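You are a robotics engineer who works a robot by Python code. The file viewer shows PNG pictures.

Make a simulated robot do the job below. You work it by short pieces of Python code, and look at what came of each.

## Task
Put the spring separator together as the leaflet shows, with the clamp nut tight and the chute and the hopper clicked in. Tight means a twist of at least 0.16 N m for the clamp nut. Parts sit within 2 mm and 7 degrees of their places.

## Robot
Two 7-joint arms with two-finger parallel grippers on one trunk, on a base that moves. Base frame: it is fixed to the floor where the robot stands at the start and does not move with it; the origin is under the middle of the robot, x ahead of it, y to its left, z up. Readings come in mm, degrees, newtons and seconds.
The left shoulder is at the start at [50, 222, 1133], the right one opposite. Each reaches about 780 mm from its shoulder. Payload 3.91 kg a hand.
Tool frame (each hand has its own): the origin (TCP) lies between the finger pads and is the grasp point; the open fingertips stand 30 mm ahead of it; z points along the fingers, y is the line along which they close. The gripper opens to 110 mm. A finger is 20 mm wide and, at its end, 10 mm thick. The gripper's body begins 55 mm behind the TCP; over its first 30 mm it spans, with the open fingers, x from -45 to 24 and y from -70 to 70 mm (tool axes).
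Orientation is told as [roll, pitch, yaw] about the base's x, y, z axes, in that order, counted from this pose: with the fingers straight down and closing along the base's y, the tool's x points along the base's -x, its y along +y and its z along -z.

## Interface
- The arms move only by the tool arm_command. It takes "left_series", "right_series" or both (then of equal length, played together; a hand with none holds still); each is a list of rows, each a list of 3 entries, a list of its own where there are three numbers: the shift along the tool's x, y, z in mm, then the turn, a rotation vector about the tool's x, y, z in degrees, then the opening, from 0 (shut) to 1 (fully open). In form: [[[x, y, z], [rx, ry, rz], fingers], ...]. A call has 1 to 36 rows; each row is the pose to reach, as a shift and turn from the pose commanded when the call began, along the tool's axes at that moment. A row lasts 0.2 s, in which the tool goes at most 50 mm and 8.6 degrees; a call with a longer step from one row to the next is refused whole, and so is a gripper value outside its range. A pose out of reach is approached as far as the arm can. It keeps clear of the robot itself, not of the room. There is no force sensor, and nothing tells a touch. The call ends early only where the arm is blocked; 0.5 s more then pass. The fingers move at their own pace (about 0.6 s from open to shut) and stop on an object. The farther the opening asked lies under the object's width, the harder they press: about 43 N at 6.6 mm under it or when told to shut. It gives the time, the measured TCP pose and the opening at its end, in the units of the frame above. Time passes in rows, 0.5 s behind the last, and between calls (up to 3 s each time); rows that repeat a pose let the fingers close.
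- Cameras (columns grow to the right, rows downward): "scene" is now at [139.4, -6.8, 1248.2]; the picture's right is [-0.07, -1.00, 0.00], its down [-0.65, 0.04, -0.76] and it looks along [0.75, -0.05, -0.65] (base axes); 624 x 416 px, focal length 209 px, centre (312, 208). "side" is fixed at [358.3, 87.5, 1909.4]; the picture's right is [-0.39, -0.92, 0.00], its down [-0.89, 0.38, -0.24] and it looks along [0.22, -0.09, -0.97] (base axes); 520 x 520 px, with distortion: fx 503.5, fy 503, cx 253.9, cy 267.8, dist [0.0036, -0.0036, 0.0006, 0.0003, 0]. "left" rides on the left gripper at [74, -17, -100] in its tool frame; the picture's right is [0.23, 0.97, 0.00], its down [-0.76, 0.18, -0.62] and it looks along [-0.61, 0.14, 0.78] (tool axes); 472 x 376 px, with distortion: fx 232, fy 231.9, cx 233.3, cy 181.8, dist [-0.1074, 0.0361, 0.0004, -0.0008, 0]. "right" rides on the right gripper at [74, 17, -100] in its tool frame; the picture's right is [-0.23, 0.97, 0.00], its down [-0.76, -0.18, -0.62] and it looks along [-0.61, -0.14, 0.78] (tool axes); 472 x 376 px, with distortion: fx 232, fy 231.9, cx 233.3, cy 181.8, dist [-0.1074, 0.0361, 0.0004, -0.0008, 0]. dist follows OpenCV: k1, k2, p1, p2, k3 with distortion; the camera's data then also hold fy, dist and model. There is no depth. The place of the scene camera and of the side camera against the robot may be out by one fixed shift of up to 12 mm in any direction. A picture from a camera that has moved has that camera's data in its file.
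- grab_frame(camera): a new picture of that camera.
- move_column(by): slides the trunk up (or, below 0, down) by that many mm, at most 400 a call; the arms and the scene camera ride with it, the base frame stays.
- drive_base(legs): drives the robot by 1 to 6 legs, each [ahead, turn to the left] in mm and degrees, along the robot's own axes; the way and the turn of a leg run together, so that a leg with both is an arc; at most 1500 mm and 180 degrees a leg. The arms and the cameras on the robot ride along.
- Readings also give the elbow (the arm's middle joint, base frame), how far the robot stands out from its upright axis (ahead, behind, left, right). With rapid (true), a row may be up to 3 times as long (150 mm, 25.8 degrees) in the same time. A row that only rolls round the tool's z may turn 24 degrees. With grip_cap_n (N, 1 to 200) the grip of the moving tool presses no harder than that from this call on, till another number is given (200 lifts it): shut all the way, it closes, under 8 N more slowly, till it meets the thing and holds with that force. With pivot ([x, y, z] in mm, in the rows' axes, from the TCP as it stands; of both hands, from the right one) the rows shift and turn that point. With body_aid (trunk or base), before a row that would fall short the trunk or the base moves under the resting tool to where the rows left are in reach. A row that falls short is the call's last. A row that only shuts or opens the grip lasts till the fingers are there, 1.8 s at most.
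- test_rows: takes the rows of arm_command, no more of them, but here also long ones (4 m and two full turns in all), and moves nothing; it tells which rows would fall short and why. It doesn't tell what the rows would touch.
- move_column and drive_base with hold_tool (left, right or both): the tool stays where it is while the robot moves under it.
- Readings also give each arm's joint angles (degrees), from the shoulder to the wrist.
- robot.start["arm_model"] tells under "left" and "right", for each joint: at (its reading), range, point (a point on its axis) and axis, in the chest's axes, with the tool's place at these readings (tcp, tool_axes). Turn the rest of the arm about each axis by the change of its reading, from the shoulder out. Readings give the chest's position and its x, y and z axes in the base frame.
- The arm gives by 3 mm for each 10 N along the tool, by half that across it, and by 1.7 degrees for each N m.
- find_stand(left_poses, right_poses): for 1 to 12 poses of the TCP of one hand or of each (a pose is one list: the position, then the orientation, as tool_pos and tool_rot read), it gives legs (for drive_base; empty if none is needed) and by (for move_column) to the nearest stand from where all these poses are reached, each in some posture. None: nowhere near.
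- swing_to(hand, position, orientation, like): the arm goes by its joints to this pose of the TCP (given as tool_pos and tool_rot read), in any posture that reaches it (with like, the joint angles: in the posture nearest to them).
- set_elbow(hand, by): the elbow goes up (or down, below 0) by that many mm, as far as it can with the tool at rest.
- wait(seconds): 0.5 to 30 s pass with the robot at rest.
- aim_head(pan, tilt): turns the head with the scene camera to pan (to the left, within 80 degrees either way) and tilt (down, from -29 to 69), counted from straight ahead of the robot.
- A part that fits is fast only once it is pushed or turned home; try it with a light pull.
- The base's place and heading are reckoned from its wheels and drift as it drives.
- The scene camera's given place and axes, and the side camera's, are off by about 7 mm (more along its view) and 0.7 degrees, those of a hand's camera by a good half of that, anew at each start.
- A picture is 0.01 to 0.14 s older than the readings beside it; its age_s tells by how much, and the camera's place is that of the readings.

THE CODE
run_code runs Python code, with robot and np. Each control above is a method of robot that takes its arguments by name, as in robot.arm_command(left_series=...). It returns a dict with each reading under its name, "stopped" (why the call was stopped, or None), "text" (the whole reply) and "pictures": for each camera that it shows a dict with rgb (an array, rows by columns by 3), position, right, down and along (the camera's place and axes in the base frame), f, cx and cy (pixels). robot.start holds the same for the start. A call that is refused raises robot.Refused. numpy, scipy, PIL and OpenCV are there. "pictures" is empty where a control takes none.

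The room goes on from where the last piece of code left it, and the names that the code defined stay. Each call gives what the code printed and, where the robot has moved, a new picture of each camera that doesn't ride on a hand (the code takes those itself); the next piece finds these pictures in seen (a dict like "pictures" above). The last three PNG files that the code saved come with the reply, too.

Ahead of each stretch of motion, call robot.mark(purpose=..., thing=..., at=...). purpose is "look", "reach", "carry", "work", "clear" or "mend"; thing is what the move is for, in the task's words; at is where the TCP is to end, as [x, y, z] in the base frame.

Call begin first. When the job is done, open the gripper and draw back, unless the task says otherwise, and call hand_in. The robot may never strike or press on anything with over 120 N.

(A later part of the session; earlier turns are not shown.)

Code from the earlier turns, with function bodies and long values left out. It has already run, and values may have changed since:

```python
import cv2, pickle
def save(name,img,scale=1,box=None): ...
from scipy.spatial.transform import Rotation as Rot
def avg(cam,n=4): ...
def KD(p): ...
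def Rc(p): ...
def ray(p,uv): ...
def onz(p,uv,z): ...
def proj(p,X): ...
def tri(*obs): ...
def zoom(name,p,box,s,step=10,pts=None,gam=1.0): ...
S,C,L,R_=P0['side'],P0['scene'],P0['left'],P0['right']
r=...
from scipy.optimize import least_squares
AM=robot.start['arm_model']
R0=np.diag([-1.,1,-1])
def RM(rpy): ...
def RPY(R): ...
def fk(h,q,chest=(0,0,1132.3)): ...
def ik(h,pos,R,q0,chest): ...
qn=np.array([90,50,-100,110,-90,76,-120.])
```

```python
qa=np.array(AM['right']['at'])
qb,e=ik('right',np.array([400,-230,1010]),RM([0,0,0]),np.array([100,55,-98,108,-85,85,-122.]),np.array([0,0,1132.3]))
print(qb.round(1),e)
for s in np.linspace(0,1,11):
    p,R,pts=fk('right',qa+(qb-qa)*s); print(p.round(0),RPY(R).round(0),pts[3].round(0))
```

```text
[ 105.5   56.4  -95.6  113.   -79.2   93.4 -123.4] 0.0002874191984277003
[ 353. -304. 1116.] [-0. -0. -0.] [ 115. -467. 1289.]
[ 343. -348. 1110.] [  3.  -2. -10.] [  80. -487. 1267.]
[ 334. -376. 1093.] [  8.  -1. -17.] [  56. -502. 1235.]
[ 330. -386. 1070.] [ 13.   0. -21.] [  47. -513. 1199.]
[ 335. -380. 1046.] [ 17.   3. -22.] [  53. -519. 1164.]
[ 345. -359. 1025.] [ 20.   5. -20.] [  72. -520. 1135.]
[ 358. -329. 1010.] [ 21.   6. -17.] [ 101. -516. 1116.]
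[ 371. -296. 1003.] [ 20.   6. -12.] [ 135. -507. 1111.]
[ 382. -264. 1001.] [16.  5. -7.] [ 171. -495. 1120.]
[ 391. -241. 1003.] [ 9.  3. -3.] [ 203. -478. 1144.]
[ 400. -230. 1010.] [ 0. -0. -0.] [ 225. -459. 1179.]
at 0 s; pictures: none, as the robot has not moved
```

```python
ST={}
def upd(r):
    ST['r']=r
    return r
def show(r):
    print('stopped',r['stopped'],'t',r['time_s'])
    for h in ['left','right']:
        print(h,r[h+'_tool_pos'],r[h+'_tool_rot'],r[h+'_gripper_width'],r[h+'_joint angles'],'elb',r[h+'_elbow'])
    print('chest',r['chest position'],'base',r['robot x, y, heading'])
qb,e=ik('right',np.array([400,-222,970]),RM([0,0,-26]),np.array([97,55,-99,110,-85,85,-96.]),np.array([0,0,1132.3]));print(qb.round(0))
robot.mark(purpose='reach',thing='rotor',at=[610,-222,970])
r=upd(robot.swing_to(hand='right',position=[400,-222,970],orientation=[0,0,-26],like=[float(x) for x in qb]));show(r)
P1={c:avg(c,4) for c in ['right','side']}
if not r['stopped']:
    r=upd(robot.drive_base(legs=[[210,0]]));show(r)
P2={c:avg(c,4) for c in ['scene','side','left','right']}
save('a.png',P2['right']['rgb'],2);save('b.png',P2['left']['rgb'],2);save('c.png',P1['right']['rgb'],2)
```

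```text
[101.  56. -97. 114. -84.  89. -96.]
stopped None t 4.3
left [461.8, 70.4, 1121.0] [0.1, 0.0, -0.1] 110.0 [110.7, 20.4, -85.7, 80.0, -72.4, 104.3, -117.4] elb [317.8, 305.4, 1231.9]
right [399.6, -221.5, 970.8] [0.0, 0.0, -26.1] 110.0 [98.5, 55.8, -94.5, 114.3, -84.6, 90.3, -95.5] elb [229.6, -459.4, 1158.8]
chest [1.1, -0.1, 1130.6] base [0.8, 1.2, 0.1]
stopped None t 5.8
left [677.9, 68.7, 1119.3] [0.0, 0.2, 0.1] 110.0 [110.7, 20.4, -85.7, 79.9, -72.4, 104.3, -117.5] elb [530.9, 306.1, 1234.7]
right [616.9, -223.4, 969.0] [0.2, 0.2, -26.1] 110.0 [98.4, 55.8, -94.4, 114.2, -84.5, 90.3, -95.6] elb [447.7, -460.2, 1156.8]
chest [216.4, -1.7, 1131.3] base [217.8, -1.0, -0.1]
at 6 s; pictures: scene, side, a.png, b.png, c.png
```

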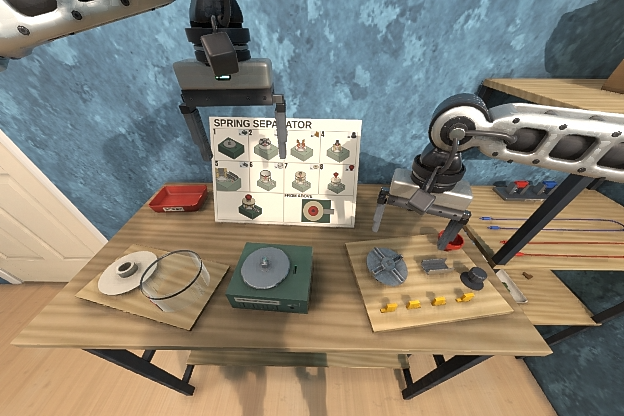

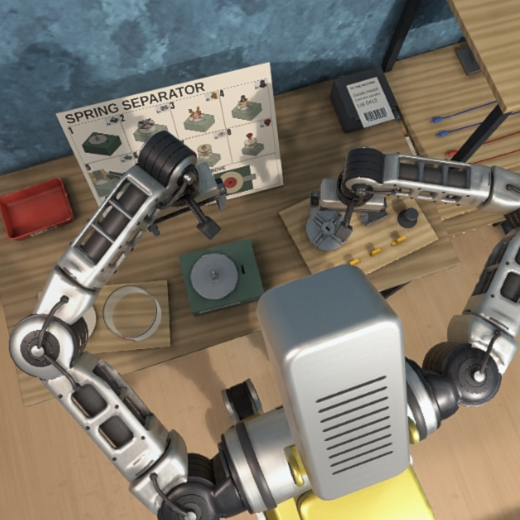

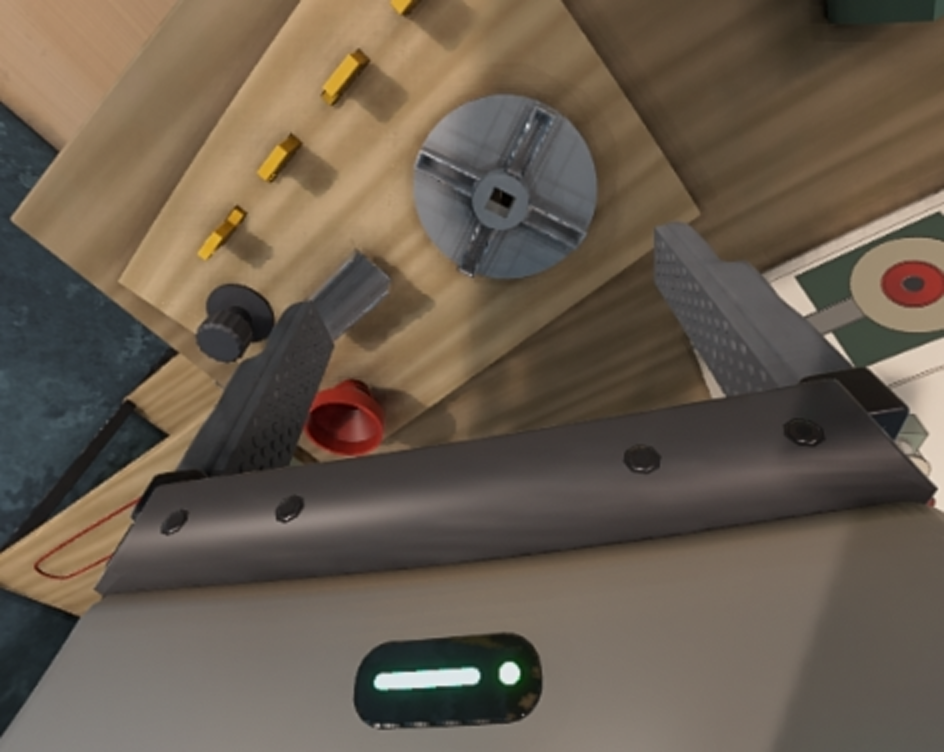

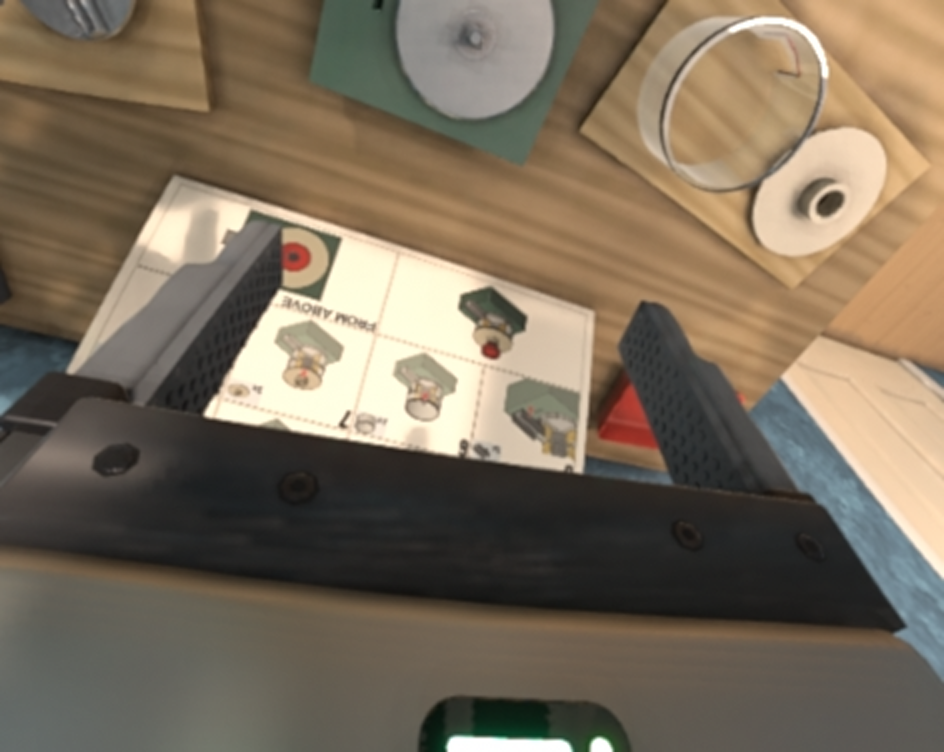

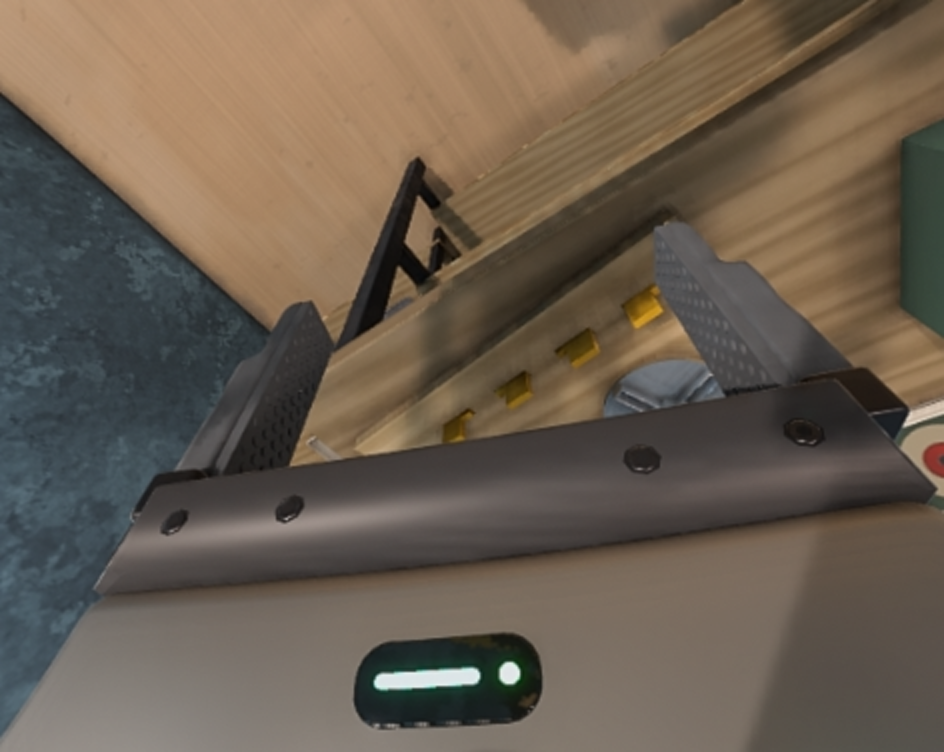

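```python
from scipy.spatial.transform import Slerp
OPEN={'left':1.0,'right':1.0}
def cur(h):
    r=ST['r'];return np.array(r[h+'_tool_pos'],float),RM(r[h+'_tool_rot'])
def plan(p0,Rs,o0,wps,v=40,w=7.5,rnd=25,nmin=2,ease=True):
    # wps: (pos, R or rpy or None, opening mm or None); corners rounded; returns list of (p,R,o)
    ps=[p0];Rl=[Rs];os_=[o0]
    for wp in wps:
        ps.append(np.array(wp[0],float));R=wp[1] if len(wp)>1 else None
        Rl.append(Rl[-1] if R is None else (RM(R) if np.ndim(R)==1 else R))
        os_.append(os_[-1] if len(wp)<3 or wp[2] is None else wp[2]/110.)
    cost=[max(np.linalg.norm(ps[i+1]-ps[i])/(wps[i][3] if len(wps[i])>3 else v),np.degrees(Rot.from_matrix(Rl[i+1]@Rl[i].T).magnitude())/w,1e-3) for i in range(len(wps))]
    T=np.r_[0,np.cumsum(cost)];sl=Slerp(T,Rot.from_matrix(Rl));ps=np.array(ps)
    def pos(t):
        p=np.array([np.interp(t,T,ps[:,k]) for k in range(3)])
        for i in range(1,len(ps)-1):
            la,lb=np.linalg.norm(ps[i]-ps[i-1]),np.linalg.norm(ps[i+1]-ps[i])
            if la<1e-6 or lb<1e-6: continue
            ta=min(rnd,la/2)/la*cost[i-1];tb=min(rnd,lb/2)/lb*cost[i]
            if T[i]-ta<t<T[i]+tb:
                A=ps[i]+(ps[i-1]-ps[i])*ta/cost[i-1];B=ps[i]+(ps[i+1]-ps[i])*tb/cost[i]
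                s=0.5*(t-T[i]+ta)/ta if t<T[i] else 0.5+0.5*(t-T[i])/tb
                p=(1-s)**2*A+2*s*(1-s)*ps[i]+s*s*B
        return p
    n=max(nmin,int(np.ceil(T[-1]+(1.2 if ease else 0))))
    sp=np.ones(n)
    if ease and n>=3: sp[0]=.5;sp[-1]=.35
    ts=np.cumsum(sp)/sp.sum()*T[-1];ts[-1]=T[-1];ts=np.minimum(ts,T[-1])
    return [(pos(t),sl(t).as_matrix(),float(np.interp(t,T,os_))) for t in ts]
def torows(p0,Rs,seq):
    return [[[float(x) for x in Rs.T@(p-p0)],[float(x) for x in Rot.from_matrix(Rs.T@R).as_rotvec(degrees=True)],float(np.clip(o,0,1))] for p,R,o in seq]
CMD={}
def move(h,wps,test=False,frm=None,kw={},**k):
    p0,Rs=cur(h) if frm is None else frm
    seq=plan(p0,Rs,OPEN[h],wps,**k);rows=torows(p0,Rs,seq)
    if test:
        print(len(rows),'rows:',robot.test_rows(**{h+'_series':rows[:36]})['text'].split('\n')[0]);return
    assert len(rows)<=36,len(rows)
    r=upd(robot.arm_command(**{h+'_series':rows},**kw));OPEN[h]=seq[-1][2];CMD[h]=(seq[-1][0],seq[-1][1])
    print(h,'rows',len(rows),'stopped',r['stopped'],'t',r['time_s'],r[h+'_tool_pos'],r[h+'_tool_rot'],'w',r[h+'_gripper_width'],'err',(np.array(r[h+'_tool_pos'])-seq[-1][0]).round(1),'q',r[h+'_joint angles'])
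    return r
def grip(h,mm,cap=None,n=1):
    kw={} if cap is None else {'grip_cap_n':cap}
    r=upd(robot.arm_command(**{h+'_series':[[[0,0,0],[0,0,0],mm/110.]]*n},**kw));OPEN[h]=mm/110.
    print(h,'grip',r['stopped'],r[h+'_tool_pos'],r[h+'_tool_rot'],'w',r[h+'_gripper_width']);return r
CAMT={'left':(np.array([74,-17,-100.]),),'right':(np.array([74,17,-100.]),)}
# camera mount as given, from the start readings
for h in ['left','right']:
    pt,Rt=cur(h);p=P2[h]
    CAMT[h]=(Rt.T@(p['position']-pt),Rt.T@Rc(p));print(h,CAMT[h][0].round(1),CAMT[h][1].round(3).T)
def campose(h,pt,Rt):
    p=dict(P2[h]);p['position']=pt+Rt@CAMT[h][0];M=Rt@CAMT[h][1];p['right'],p['down'],p['along']=M.T;return p
BL=np.array([829.8,254.5,793.3]);BR=np.array([780.2,-163,790.8]);TR=np.array([927.9,-183.5,1052.3])
ex=(BR-BL)/np.linalg.norm(BR-BL);ey=TR-BR;ey-=ex*(ey@ex);H=np.linalg.norm(ey);ey/=H;nn=np.cross(ex,ey);print(nn,H)
Rcam=np.array([-ex,ey,-nn]).T   # upside-down picture square to the leaflet
Rcam=Rot.from_rotvec(ex*np.radians(3)).as_matrix()@Rcam
Rt=Rcam@CAMT['left'][1].T
cpos=BL+ex*190+ey*235+nn*215
pt=cpos-Rt@CAMT['left'][0];print(pt,RPY(Rt))
for c in [(10,65,30),(-10,65,30),(10,-65,30),(-10,-65,30),(-45,70,-55),(-45,-70,-55),(-45,0,-190)]: print(c,round((pt+Rt@np.array(c)-BL)@nn))
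pc=campose('left',pt,Rt)
img=P2['left']['rgb'].copy()
for i in range(4):
  for j in (1,2):
    q=proj(pc,[BL+ex*(10+100*(i+a))+ey*(5+85*(j+b)) for a,b in [(0,0),(1,0),(1,1),(0,1)]]).astype(np.int32);cv2.polylines(img,[q],True,(255,0,0),1)
save('a.png',img,2)
move('left',[(pt,Rt)],test=True)
```

```text
left [ 75.  -17.2 -98.9] [[ 0.229  0.973 -0.001]
 [-0.761  0.178 -0.624]
 [-0.607  0.144  0.782]]
right [ 72.6  15.8 -99.7] [[-0.226  0.974  0.001]
 [-0.763 -0.176 -0.622]
 [-0.605 -0.141  0.783]]
[-0.86302278  0.09956357  0.49525628] 301.0247382245102
[ 847.70212528   58.95826752 1045.08487528] [  6.30306728 -23.94950735 -21.42938376]
(10, 65, 30) 62
(-10, 65, 30) 51
(10, -65, 30) 80
(-10, -65, 30) 68
(-45, 70, -55) 100
(-45, -70, -55) 118
(-45, 0, -190) 219
6 rows: every row is in reach
at 6 s; pictures: scene, side, a.png
```

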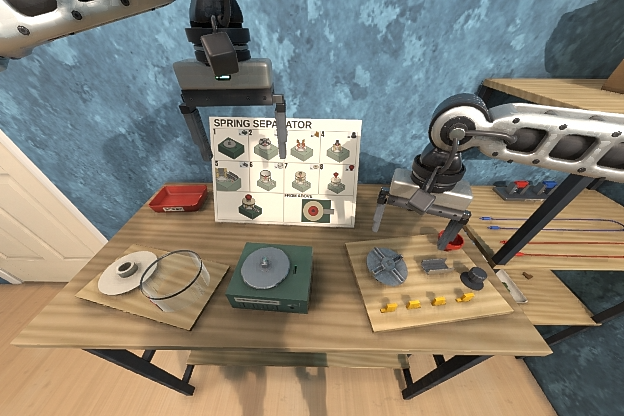

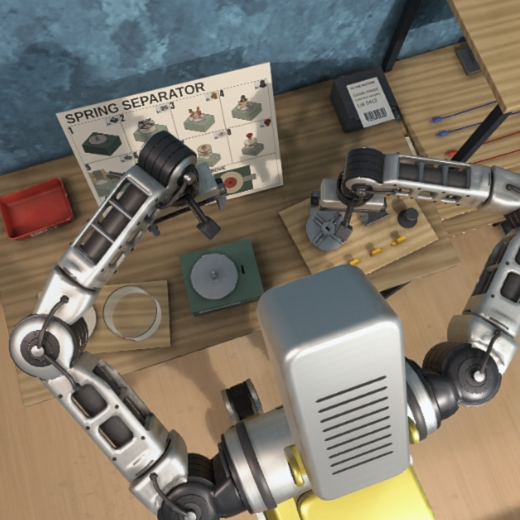

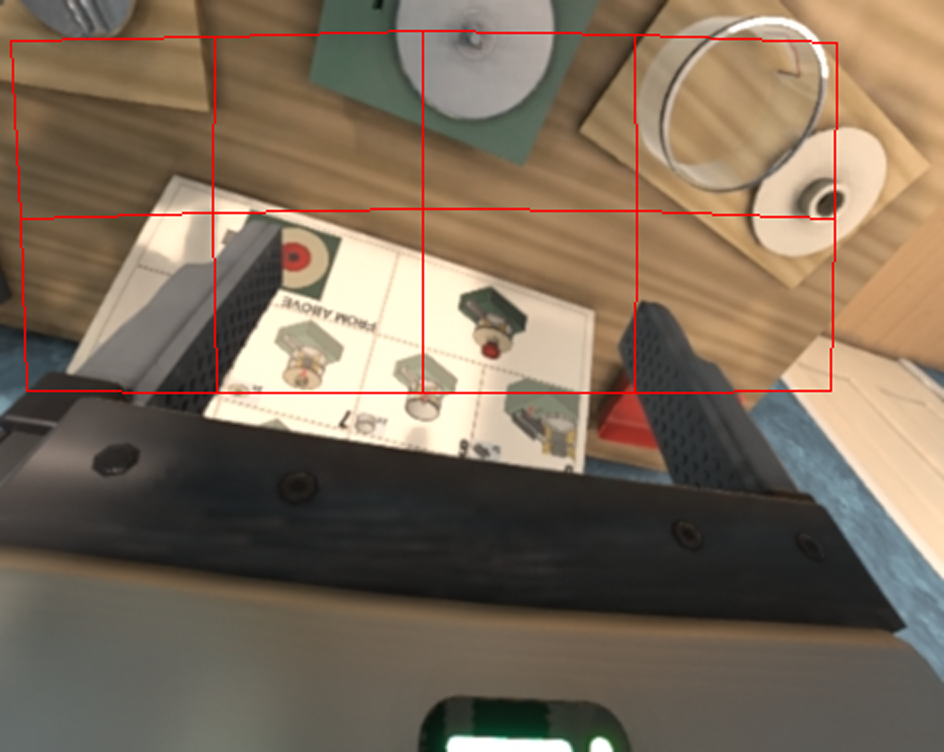

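```python
robot.mark(purpose='look',thing='leaflet',at=[float(x) for x in pt])
r=move('left',[(pt,Rt)],v=35)
LOG=[]
def shot(h,n=6):
    p=avg(h,n);r=ST['r']
    if h in('left','right'):
        p['tp'],p['tR']=cur(h);p['w']=r[h+'_gripper_width']
    p['h']=h;LOG.append(p);return p
PL=shot('left',10)
im=PL['rgb'][::-1,::-1].copy()
save('a.png',im,3,(0,140,472,376))
def rect(p,x0,x1,y0,y1,s):
    xs=np.arange(x0,x1,1/s);ys=np.arange(y1,y0,-1/s);X,Y=np.meshgrid(xs,ys)
    uv=proj(p,BL+X.reshape(-1,1)*ex+Y.reshape(-1,1)*ey).reshape(*X.shape,2).astype(np.float32)
    return cv2.remap(p['rgb'],uv[...,0],uv[...,1],cv2.INTER_LANCZOS4)
save('b.png',rect(PL,105,315,170,270,7))
save('c.png',rect(PL,0,215,85,185,7))
```

```text
left rows 7 stopped None t 7.7 [845.4, 58.6, 1045.9] [6.5, -24.1, -21.4] w 110.0 err [-2.3 -0.4  0.8] q [100.8, 11.5, -91.8, 57.6, -97.5, 77.0, -152.7]
at 8 s; pictures: scene, side, a.png, b.png, c.png
```

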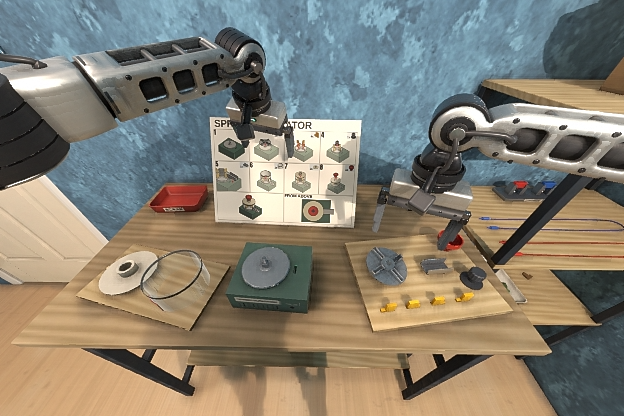

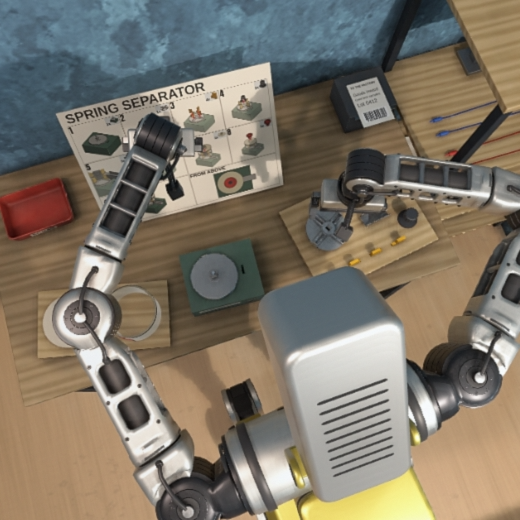

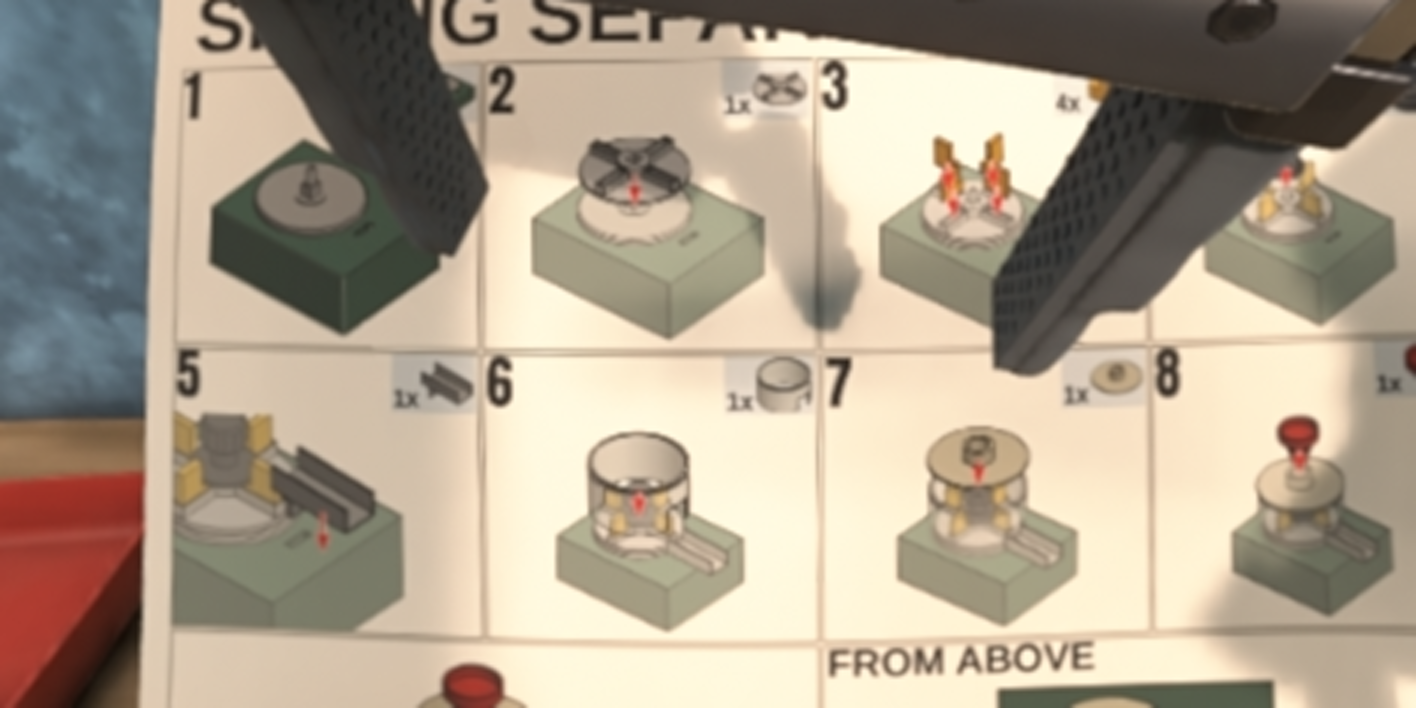

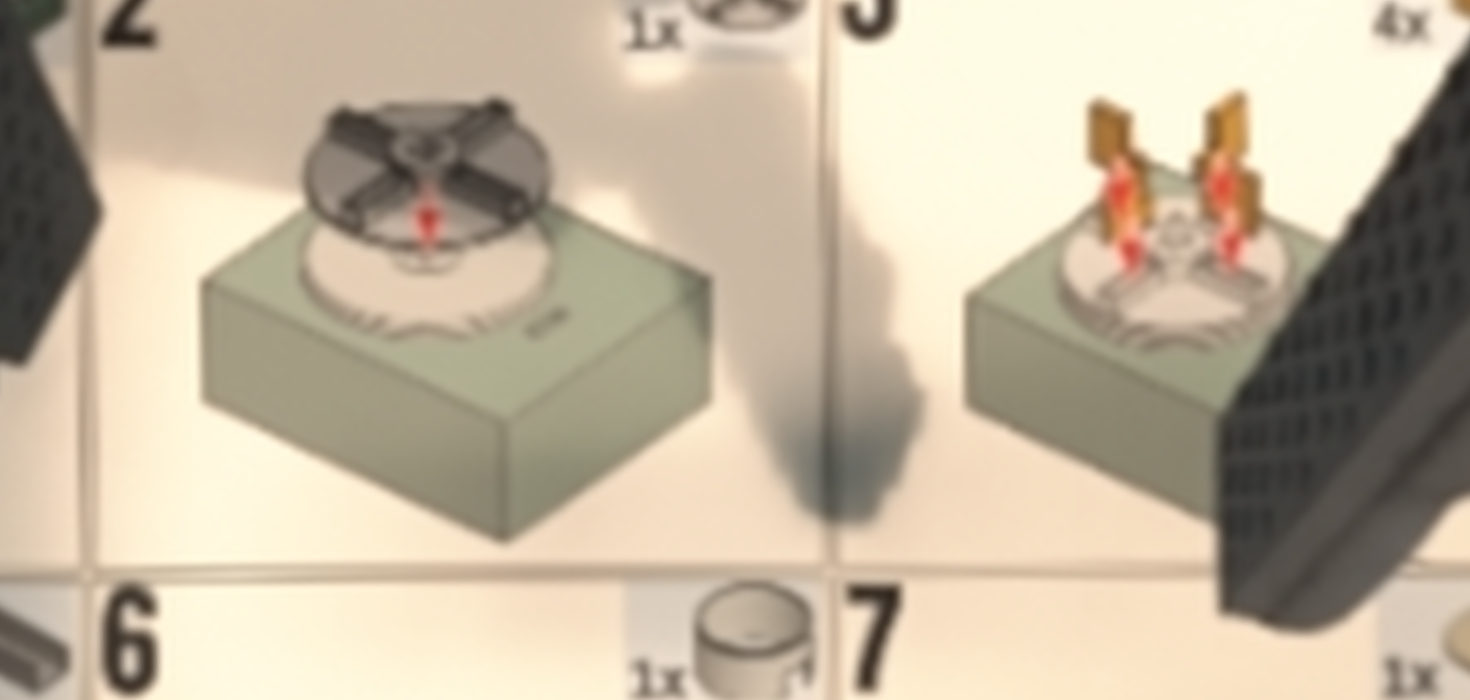

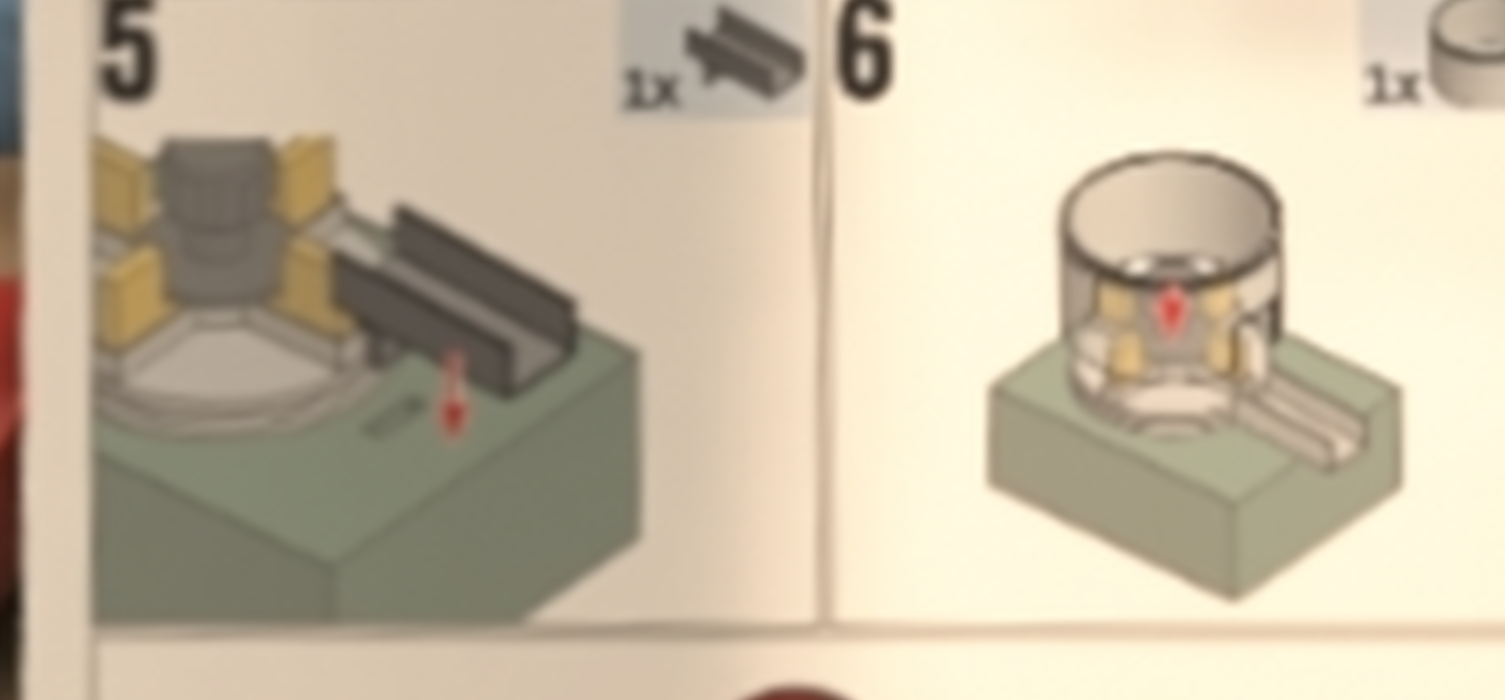

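```python
show(ST['r']);print(ST['r']['chest axes'])
def sharp(p,sig=0.9,it=15):
    from scipy.ndimage import gaussian_filter as g
    im=(p['rgb']/255.)**2.2+1e-3;u=im.copy()
    for i in range(it): u*=g(im/g(u,(sig,sig,0)),(sig,sig,0))
    q=dict(p);q['rgb']=(255*np.clip(u,0,1)**(1/2.2)).astype(np.uint8);return q
PL2=avg('left',24);Q=sharp(PL2,0.9,25)
save('a.png',np.hstack([rect(Q,222,282,195,255,13),rect(Q,335,395,195,255,13)]))
save('b.png',rect(Q,5,115,100,180,12))
save('c.png',rect(Q,180,420,90,180,6))
```

```text
stopped None t 7.7
left [845.4, 58.6, 1045.9] [6.5, -24.1, -21.4] 110.0 [100.8, 11.5, -91.8, 57.6, -97.5, 77.0, -152.7] elb [553.7, 261.6, 1187.4]
right [613.4, -222.6, 969.9] [0.2, 0.0, -26.1] 110.0 [98.4, 55.8, -94.4, 114.3, -84.6, 90.2, -95.6] elb [447.7, -460.2, 1156.8]
chest [212.7, -1.5, 1131.7] base [217.8, -1.0, -0.1]
[[1.0, 0.0006, -0.0001], [-0.0006, 1.0, -0.0001], [0.0001, 0.0001, 1.0]]
at 8 s; pictures: a.png, b.png, c.png
```

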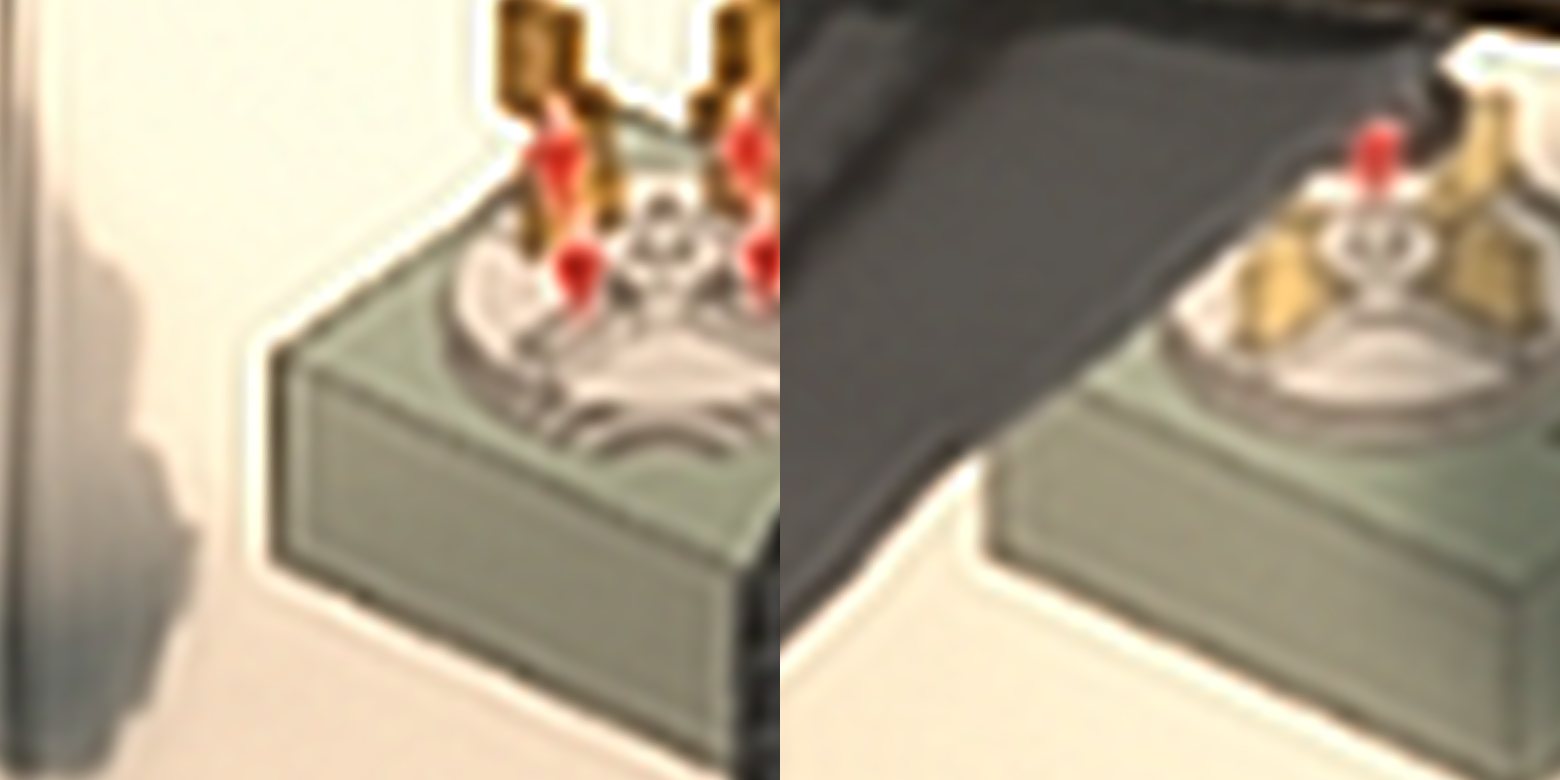

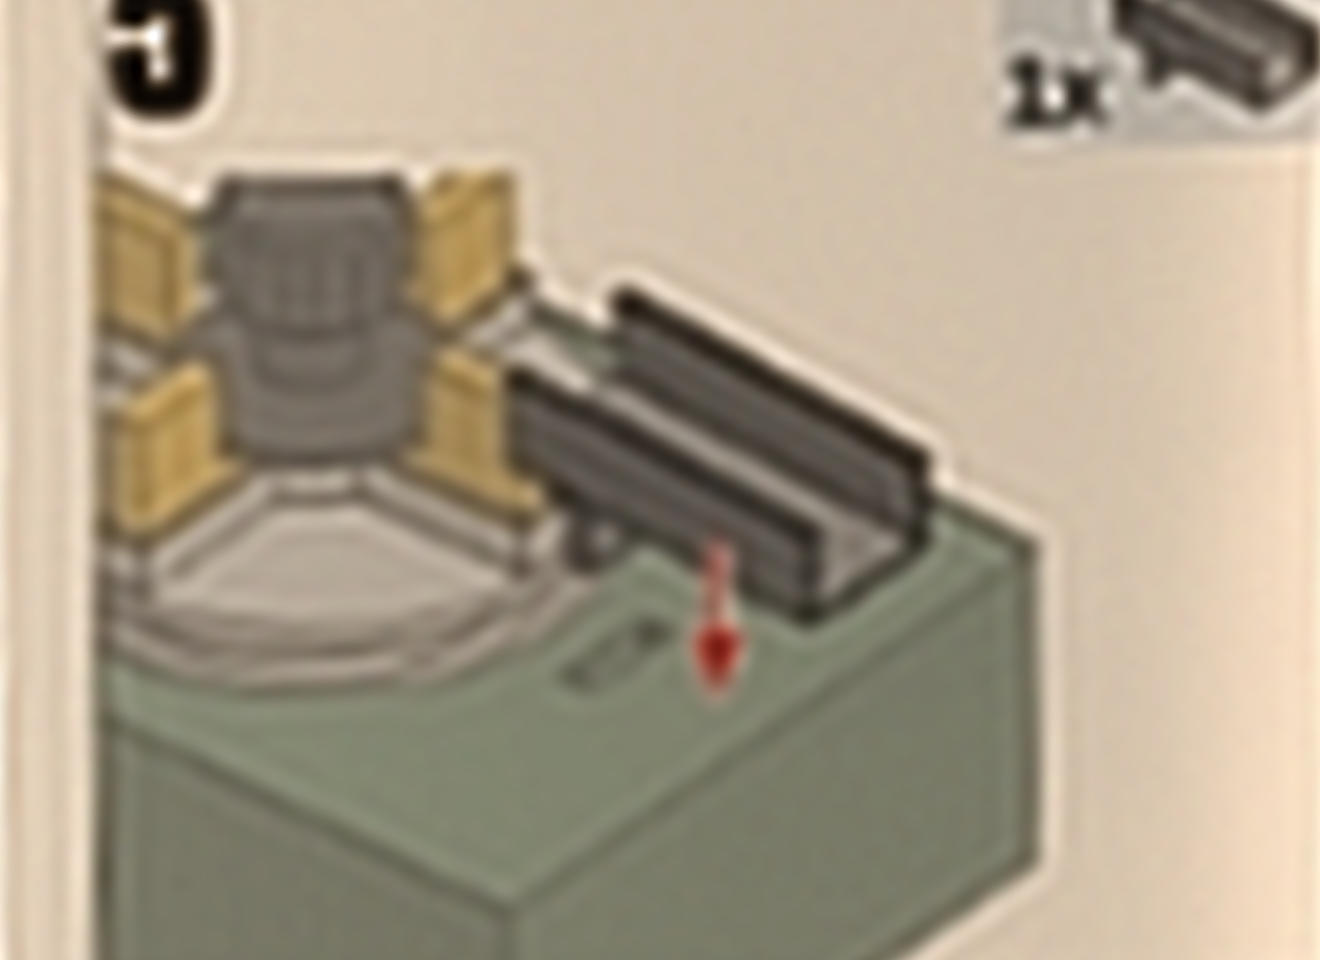

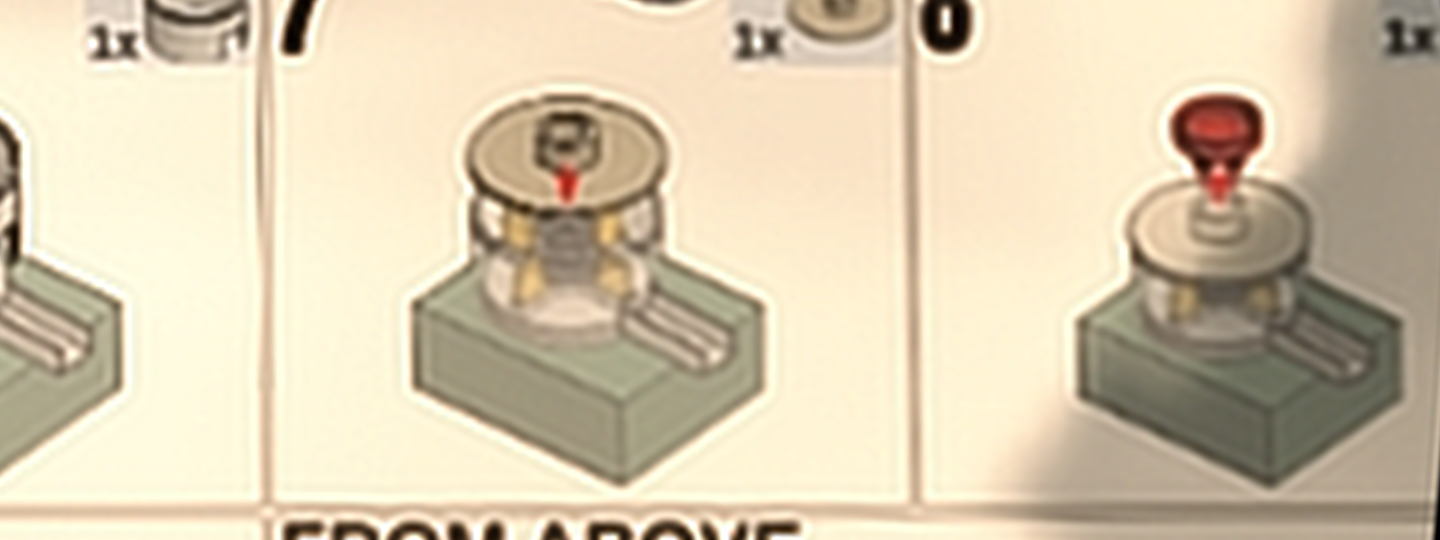

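```python
A1=shot('right',12);C1=shot('scene',8)
zoom('a.png',A1,(195,35,315,150),10,gam=0.8)
tp,tR=A1['tp'],A1['tR']
pts=proj(A1,[tp+tR@np.array([x,y,30]) for x in(-10,10) for y in(-65,-55,55,65)]);print(pts.round(1))
zoom('b.png',A1,(100,95,400,250),5,pts=pts,gam=0.7)
zoom('c.png',C1,(215,225,510,335),5)
print(tR.T@(A1['position']-tp), A1['position'],P2['right']['position'])
```

```text
[[148.4 175.9]
 [161.1 173.3]
 [320.2 142.5]
 [335.6 139.7]
 [135.4 152.6]
 [148.9 149.6]
 [319.8 113.7]
 [336.6 110.5]]
[  72.67475254   16.86297576 -100.74175098] [ 555.4 -175.8 1070.7] [ 558.8 -177.7 1069. ]
at 8 s; pictures: a.png, b.png, c.png
```

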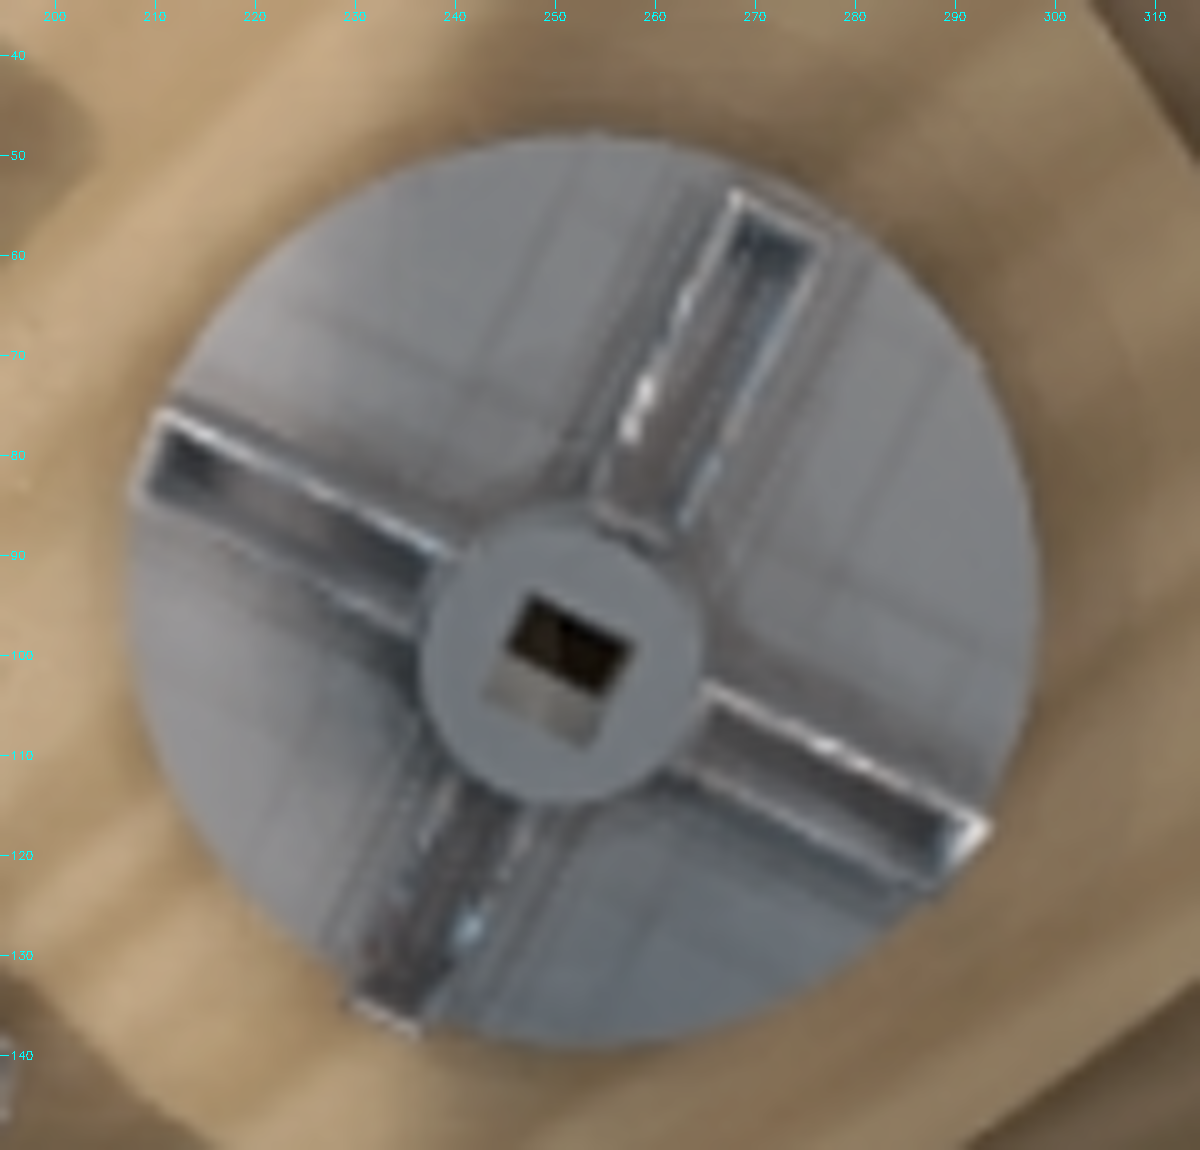

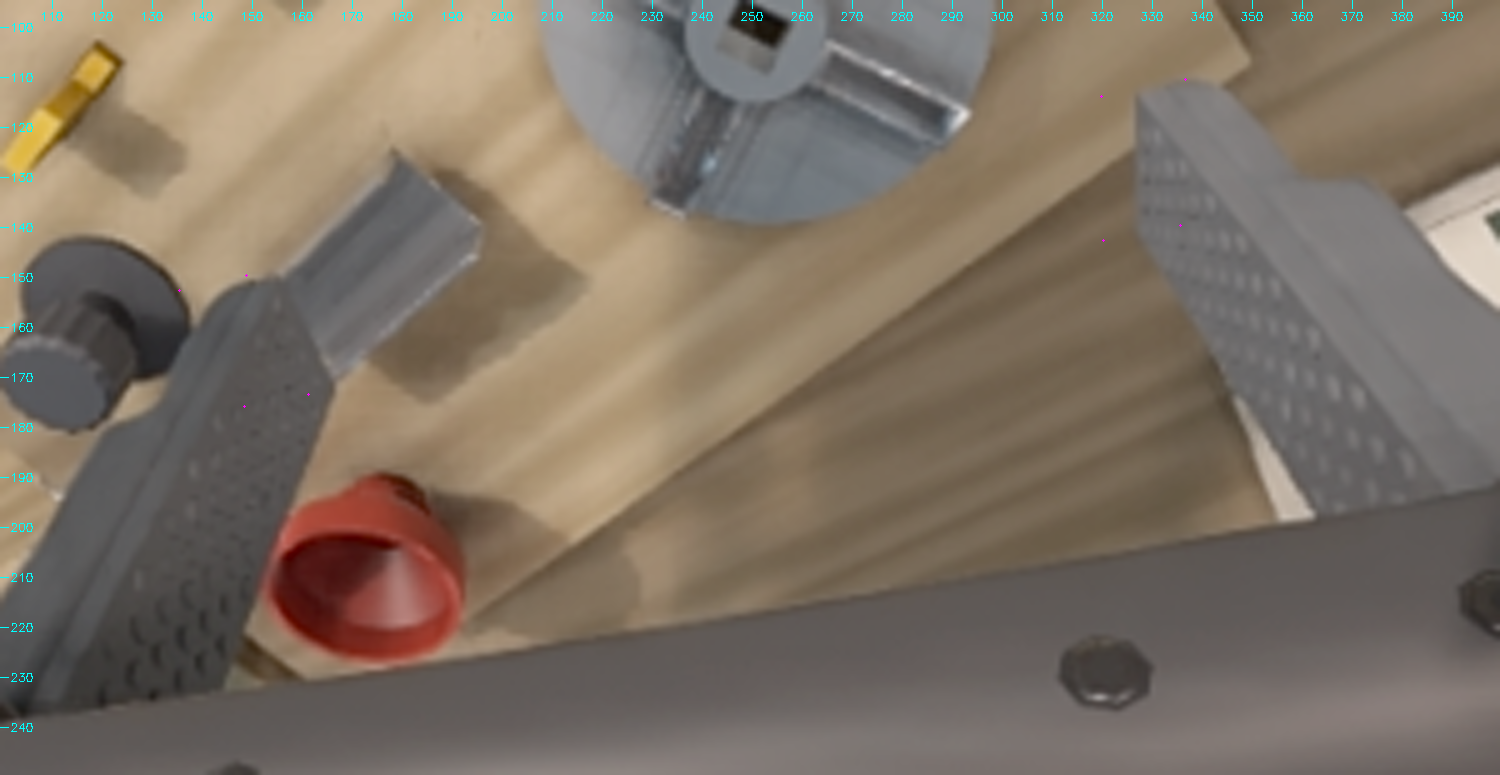

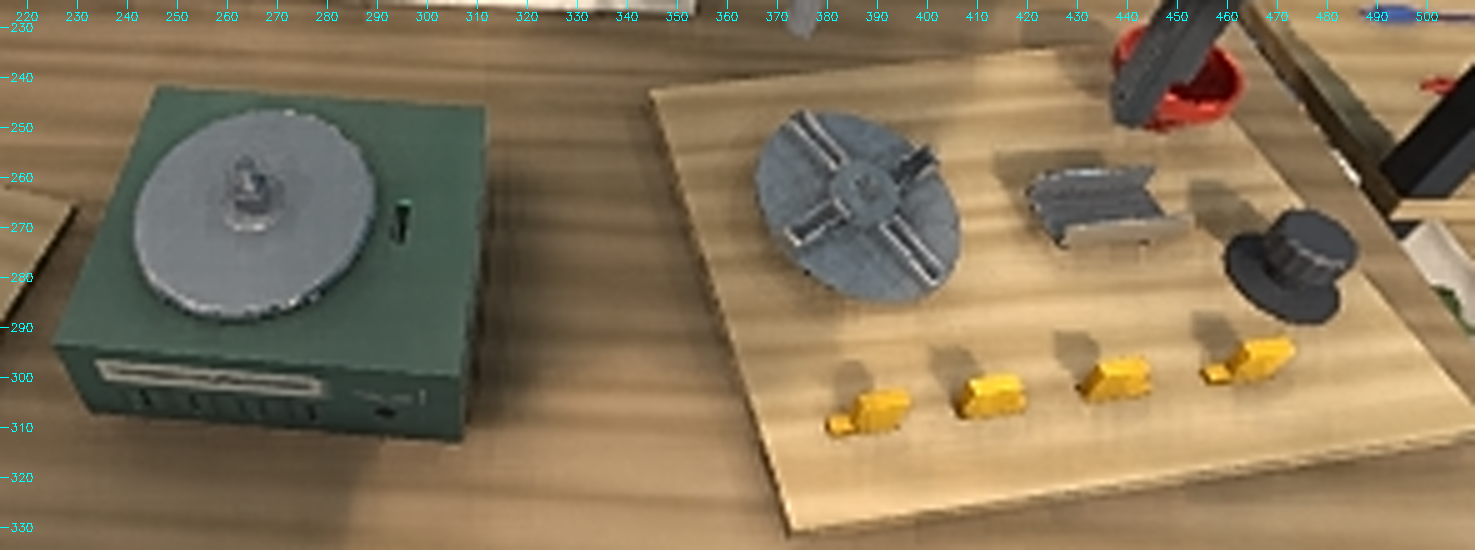

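```python
def handpts(h,w=110):
    s=-1 if h=='left' else 1
    P=[(x,y,z) for x in(-10,10) for y in(-w/2-12,w/2+12) for z in(30,-10,-55)]
    P+=[(x,y,z) for x in(-45,24) for y in(-70,0,70) for z in(-55,-85)]
    P+=[(x,y,z) for x in(-48,35) for y in(-85,0,85) for z in(-85,-125)]
    P+=[(50*np.cos(a),50*np.sin(a),z) for a in np.arange(0,6.2,.785) for z in(-150,-220)]
    P+=[(74+x,17*s+y,-100+z) for x in(-10,35) for y in(-22,22) for z in(-40,10)]
    return np.array(P,float)
NOM={'left':(np.array([74,-17,-100.]),CAMT['left'][1]),'right':(np.array([74,17,-100.]),CAMT['right'][1])}
T=np.array([612,69,872.]);res=[]
dcam=np.array([(238-233.3)/232,(62-181.8)/232*1.03,1]);dcam/=np.linalg.norm(dcam);dt=NOM['left'][1]@dcam
hp=handpts('left',30);ch=np.array([213,-1.5,1132])
for D in(200,220,240):
 for az in(75,90,105):
  for el in(22,28,35):
   u=np.array([np.cos(np.radians(az))*np.cos(np.radians(el)),np.sin(np.radians(az))*np.cos(np.radians(el)),np.sin(np.radians(el))])
   Ra=Rot.align_vectors([-u],[dt])[0].as_matrix()
   for roll in range(0,360,15):
    Rt=Rot.from_rotvec(u*np.radians(roll)).as_matrix()@Ra;pt=T+u*D-Rt@NOM['left'][0]
    W=pt+hp@Rt.T
    rad=np.hypot(W[:,0]-612,W[:,1]-69).min();zmin=W[:,2].min();lf=((W-BL)@nn).min()
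    if rad>150 and zmin>885 and lf>50: res.append((D,az,el,roll,rad,zmin,lf,pt,Rt))
print(len(res))
for x in res:
    if x[0]<=220:
        q,e=ik('left',x[7],x[8],np.array([95,55,-100,105,-90,70,-120.]),ch)
        if e<1: print(x[:4],np.round(x[4:7]),x[7].round(),RPY(x[8]).round(),q.round())
```

```text
0
at 8 s; pictures: none, as the robot has not moved
```

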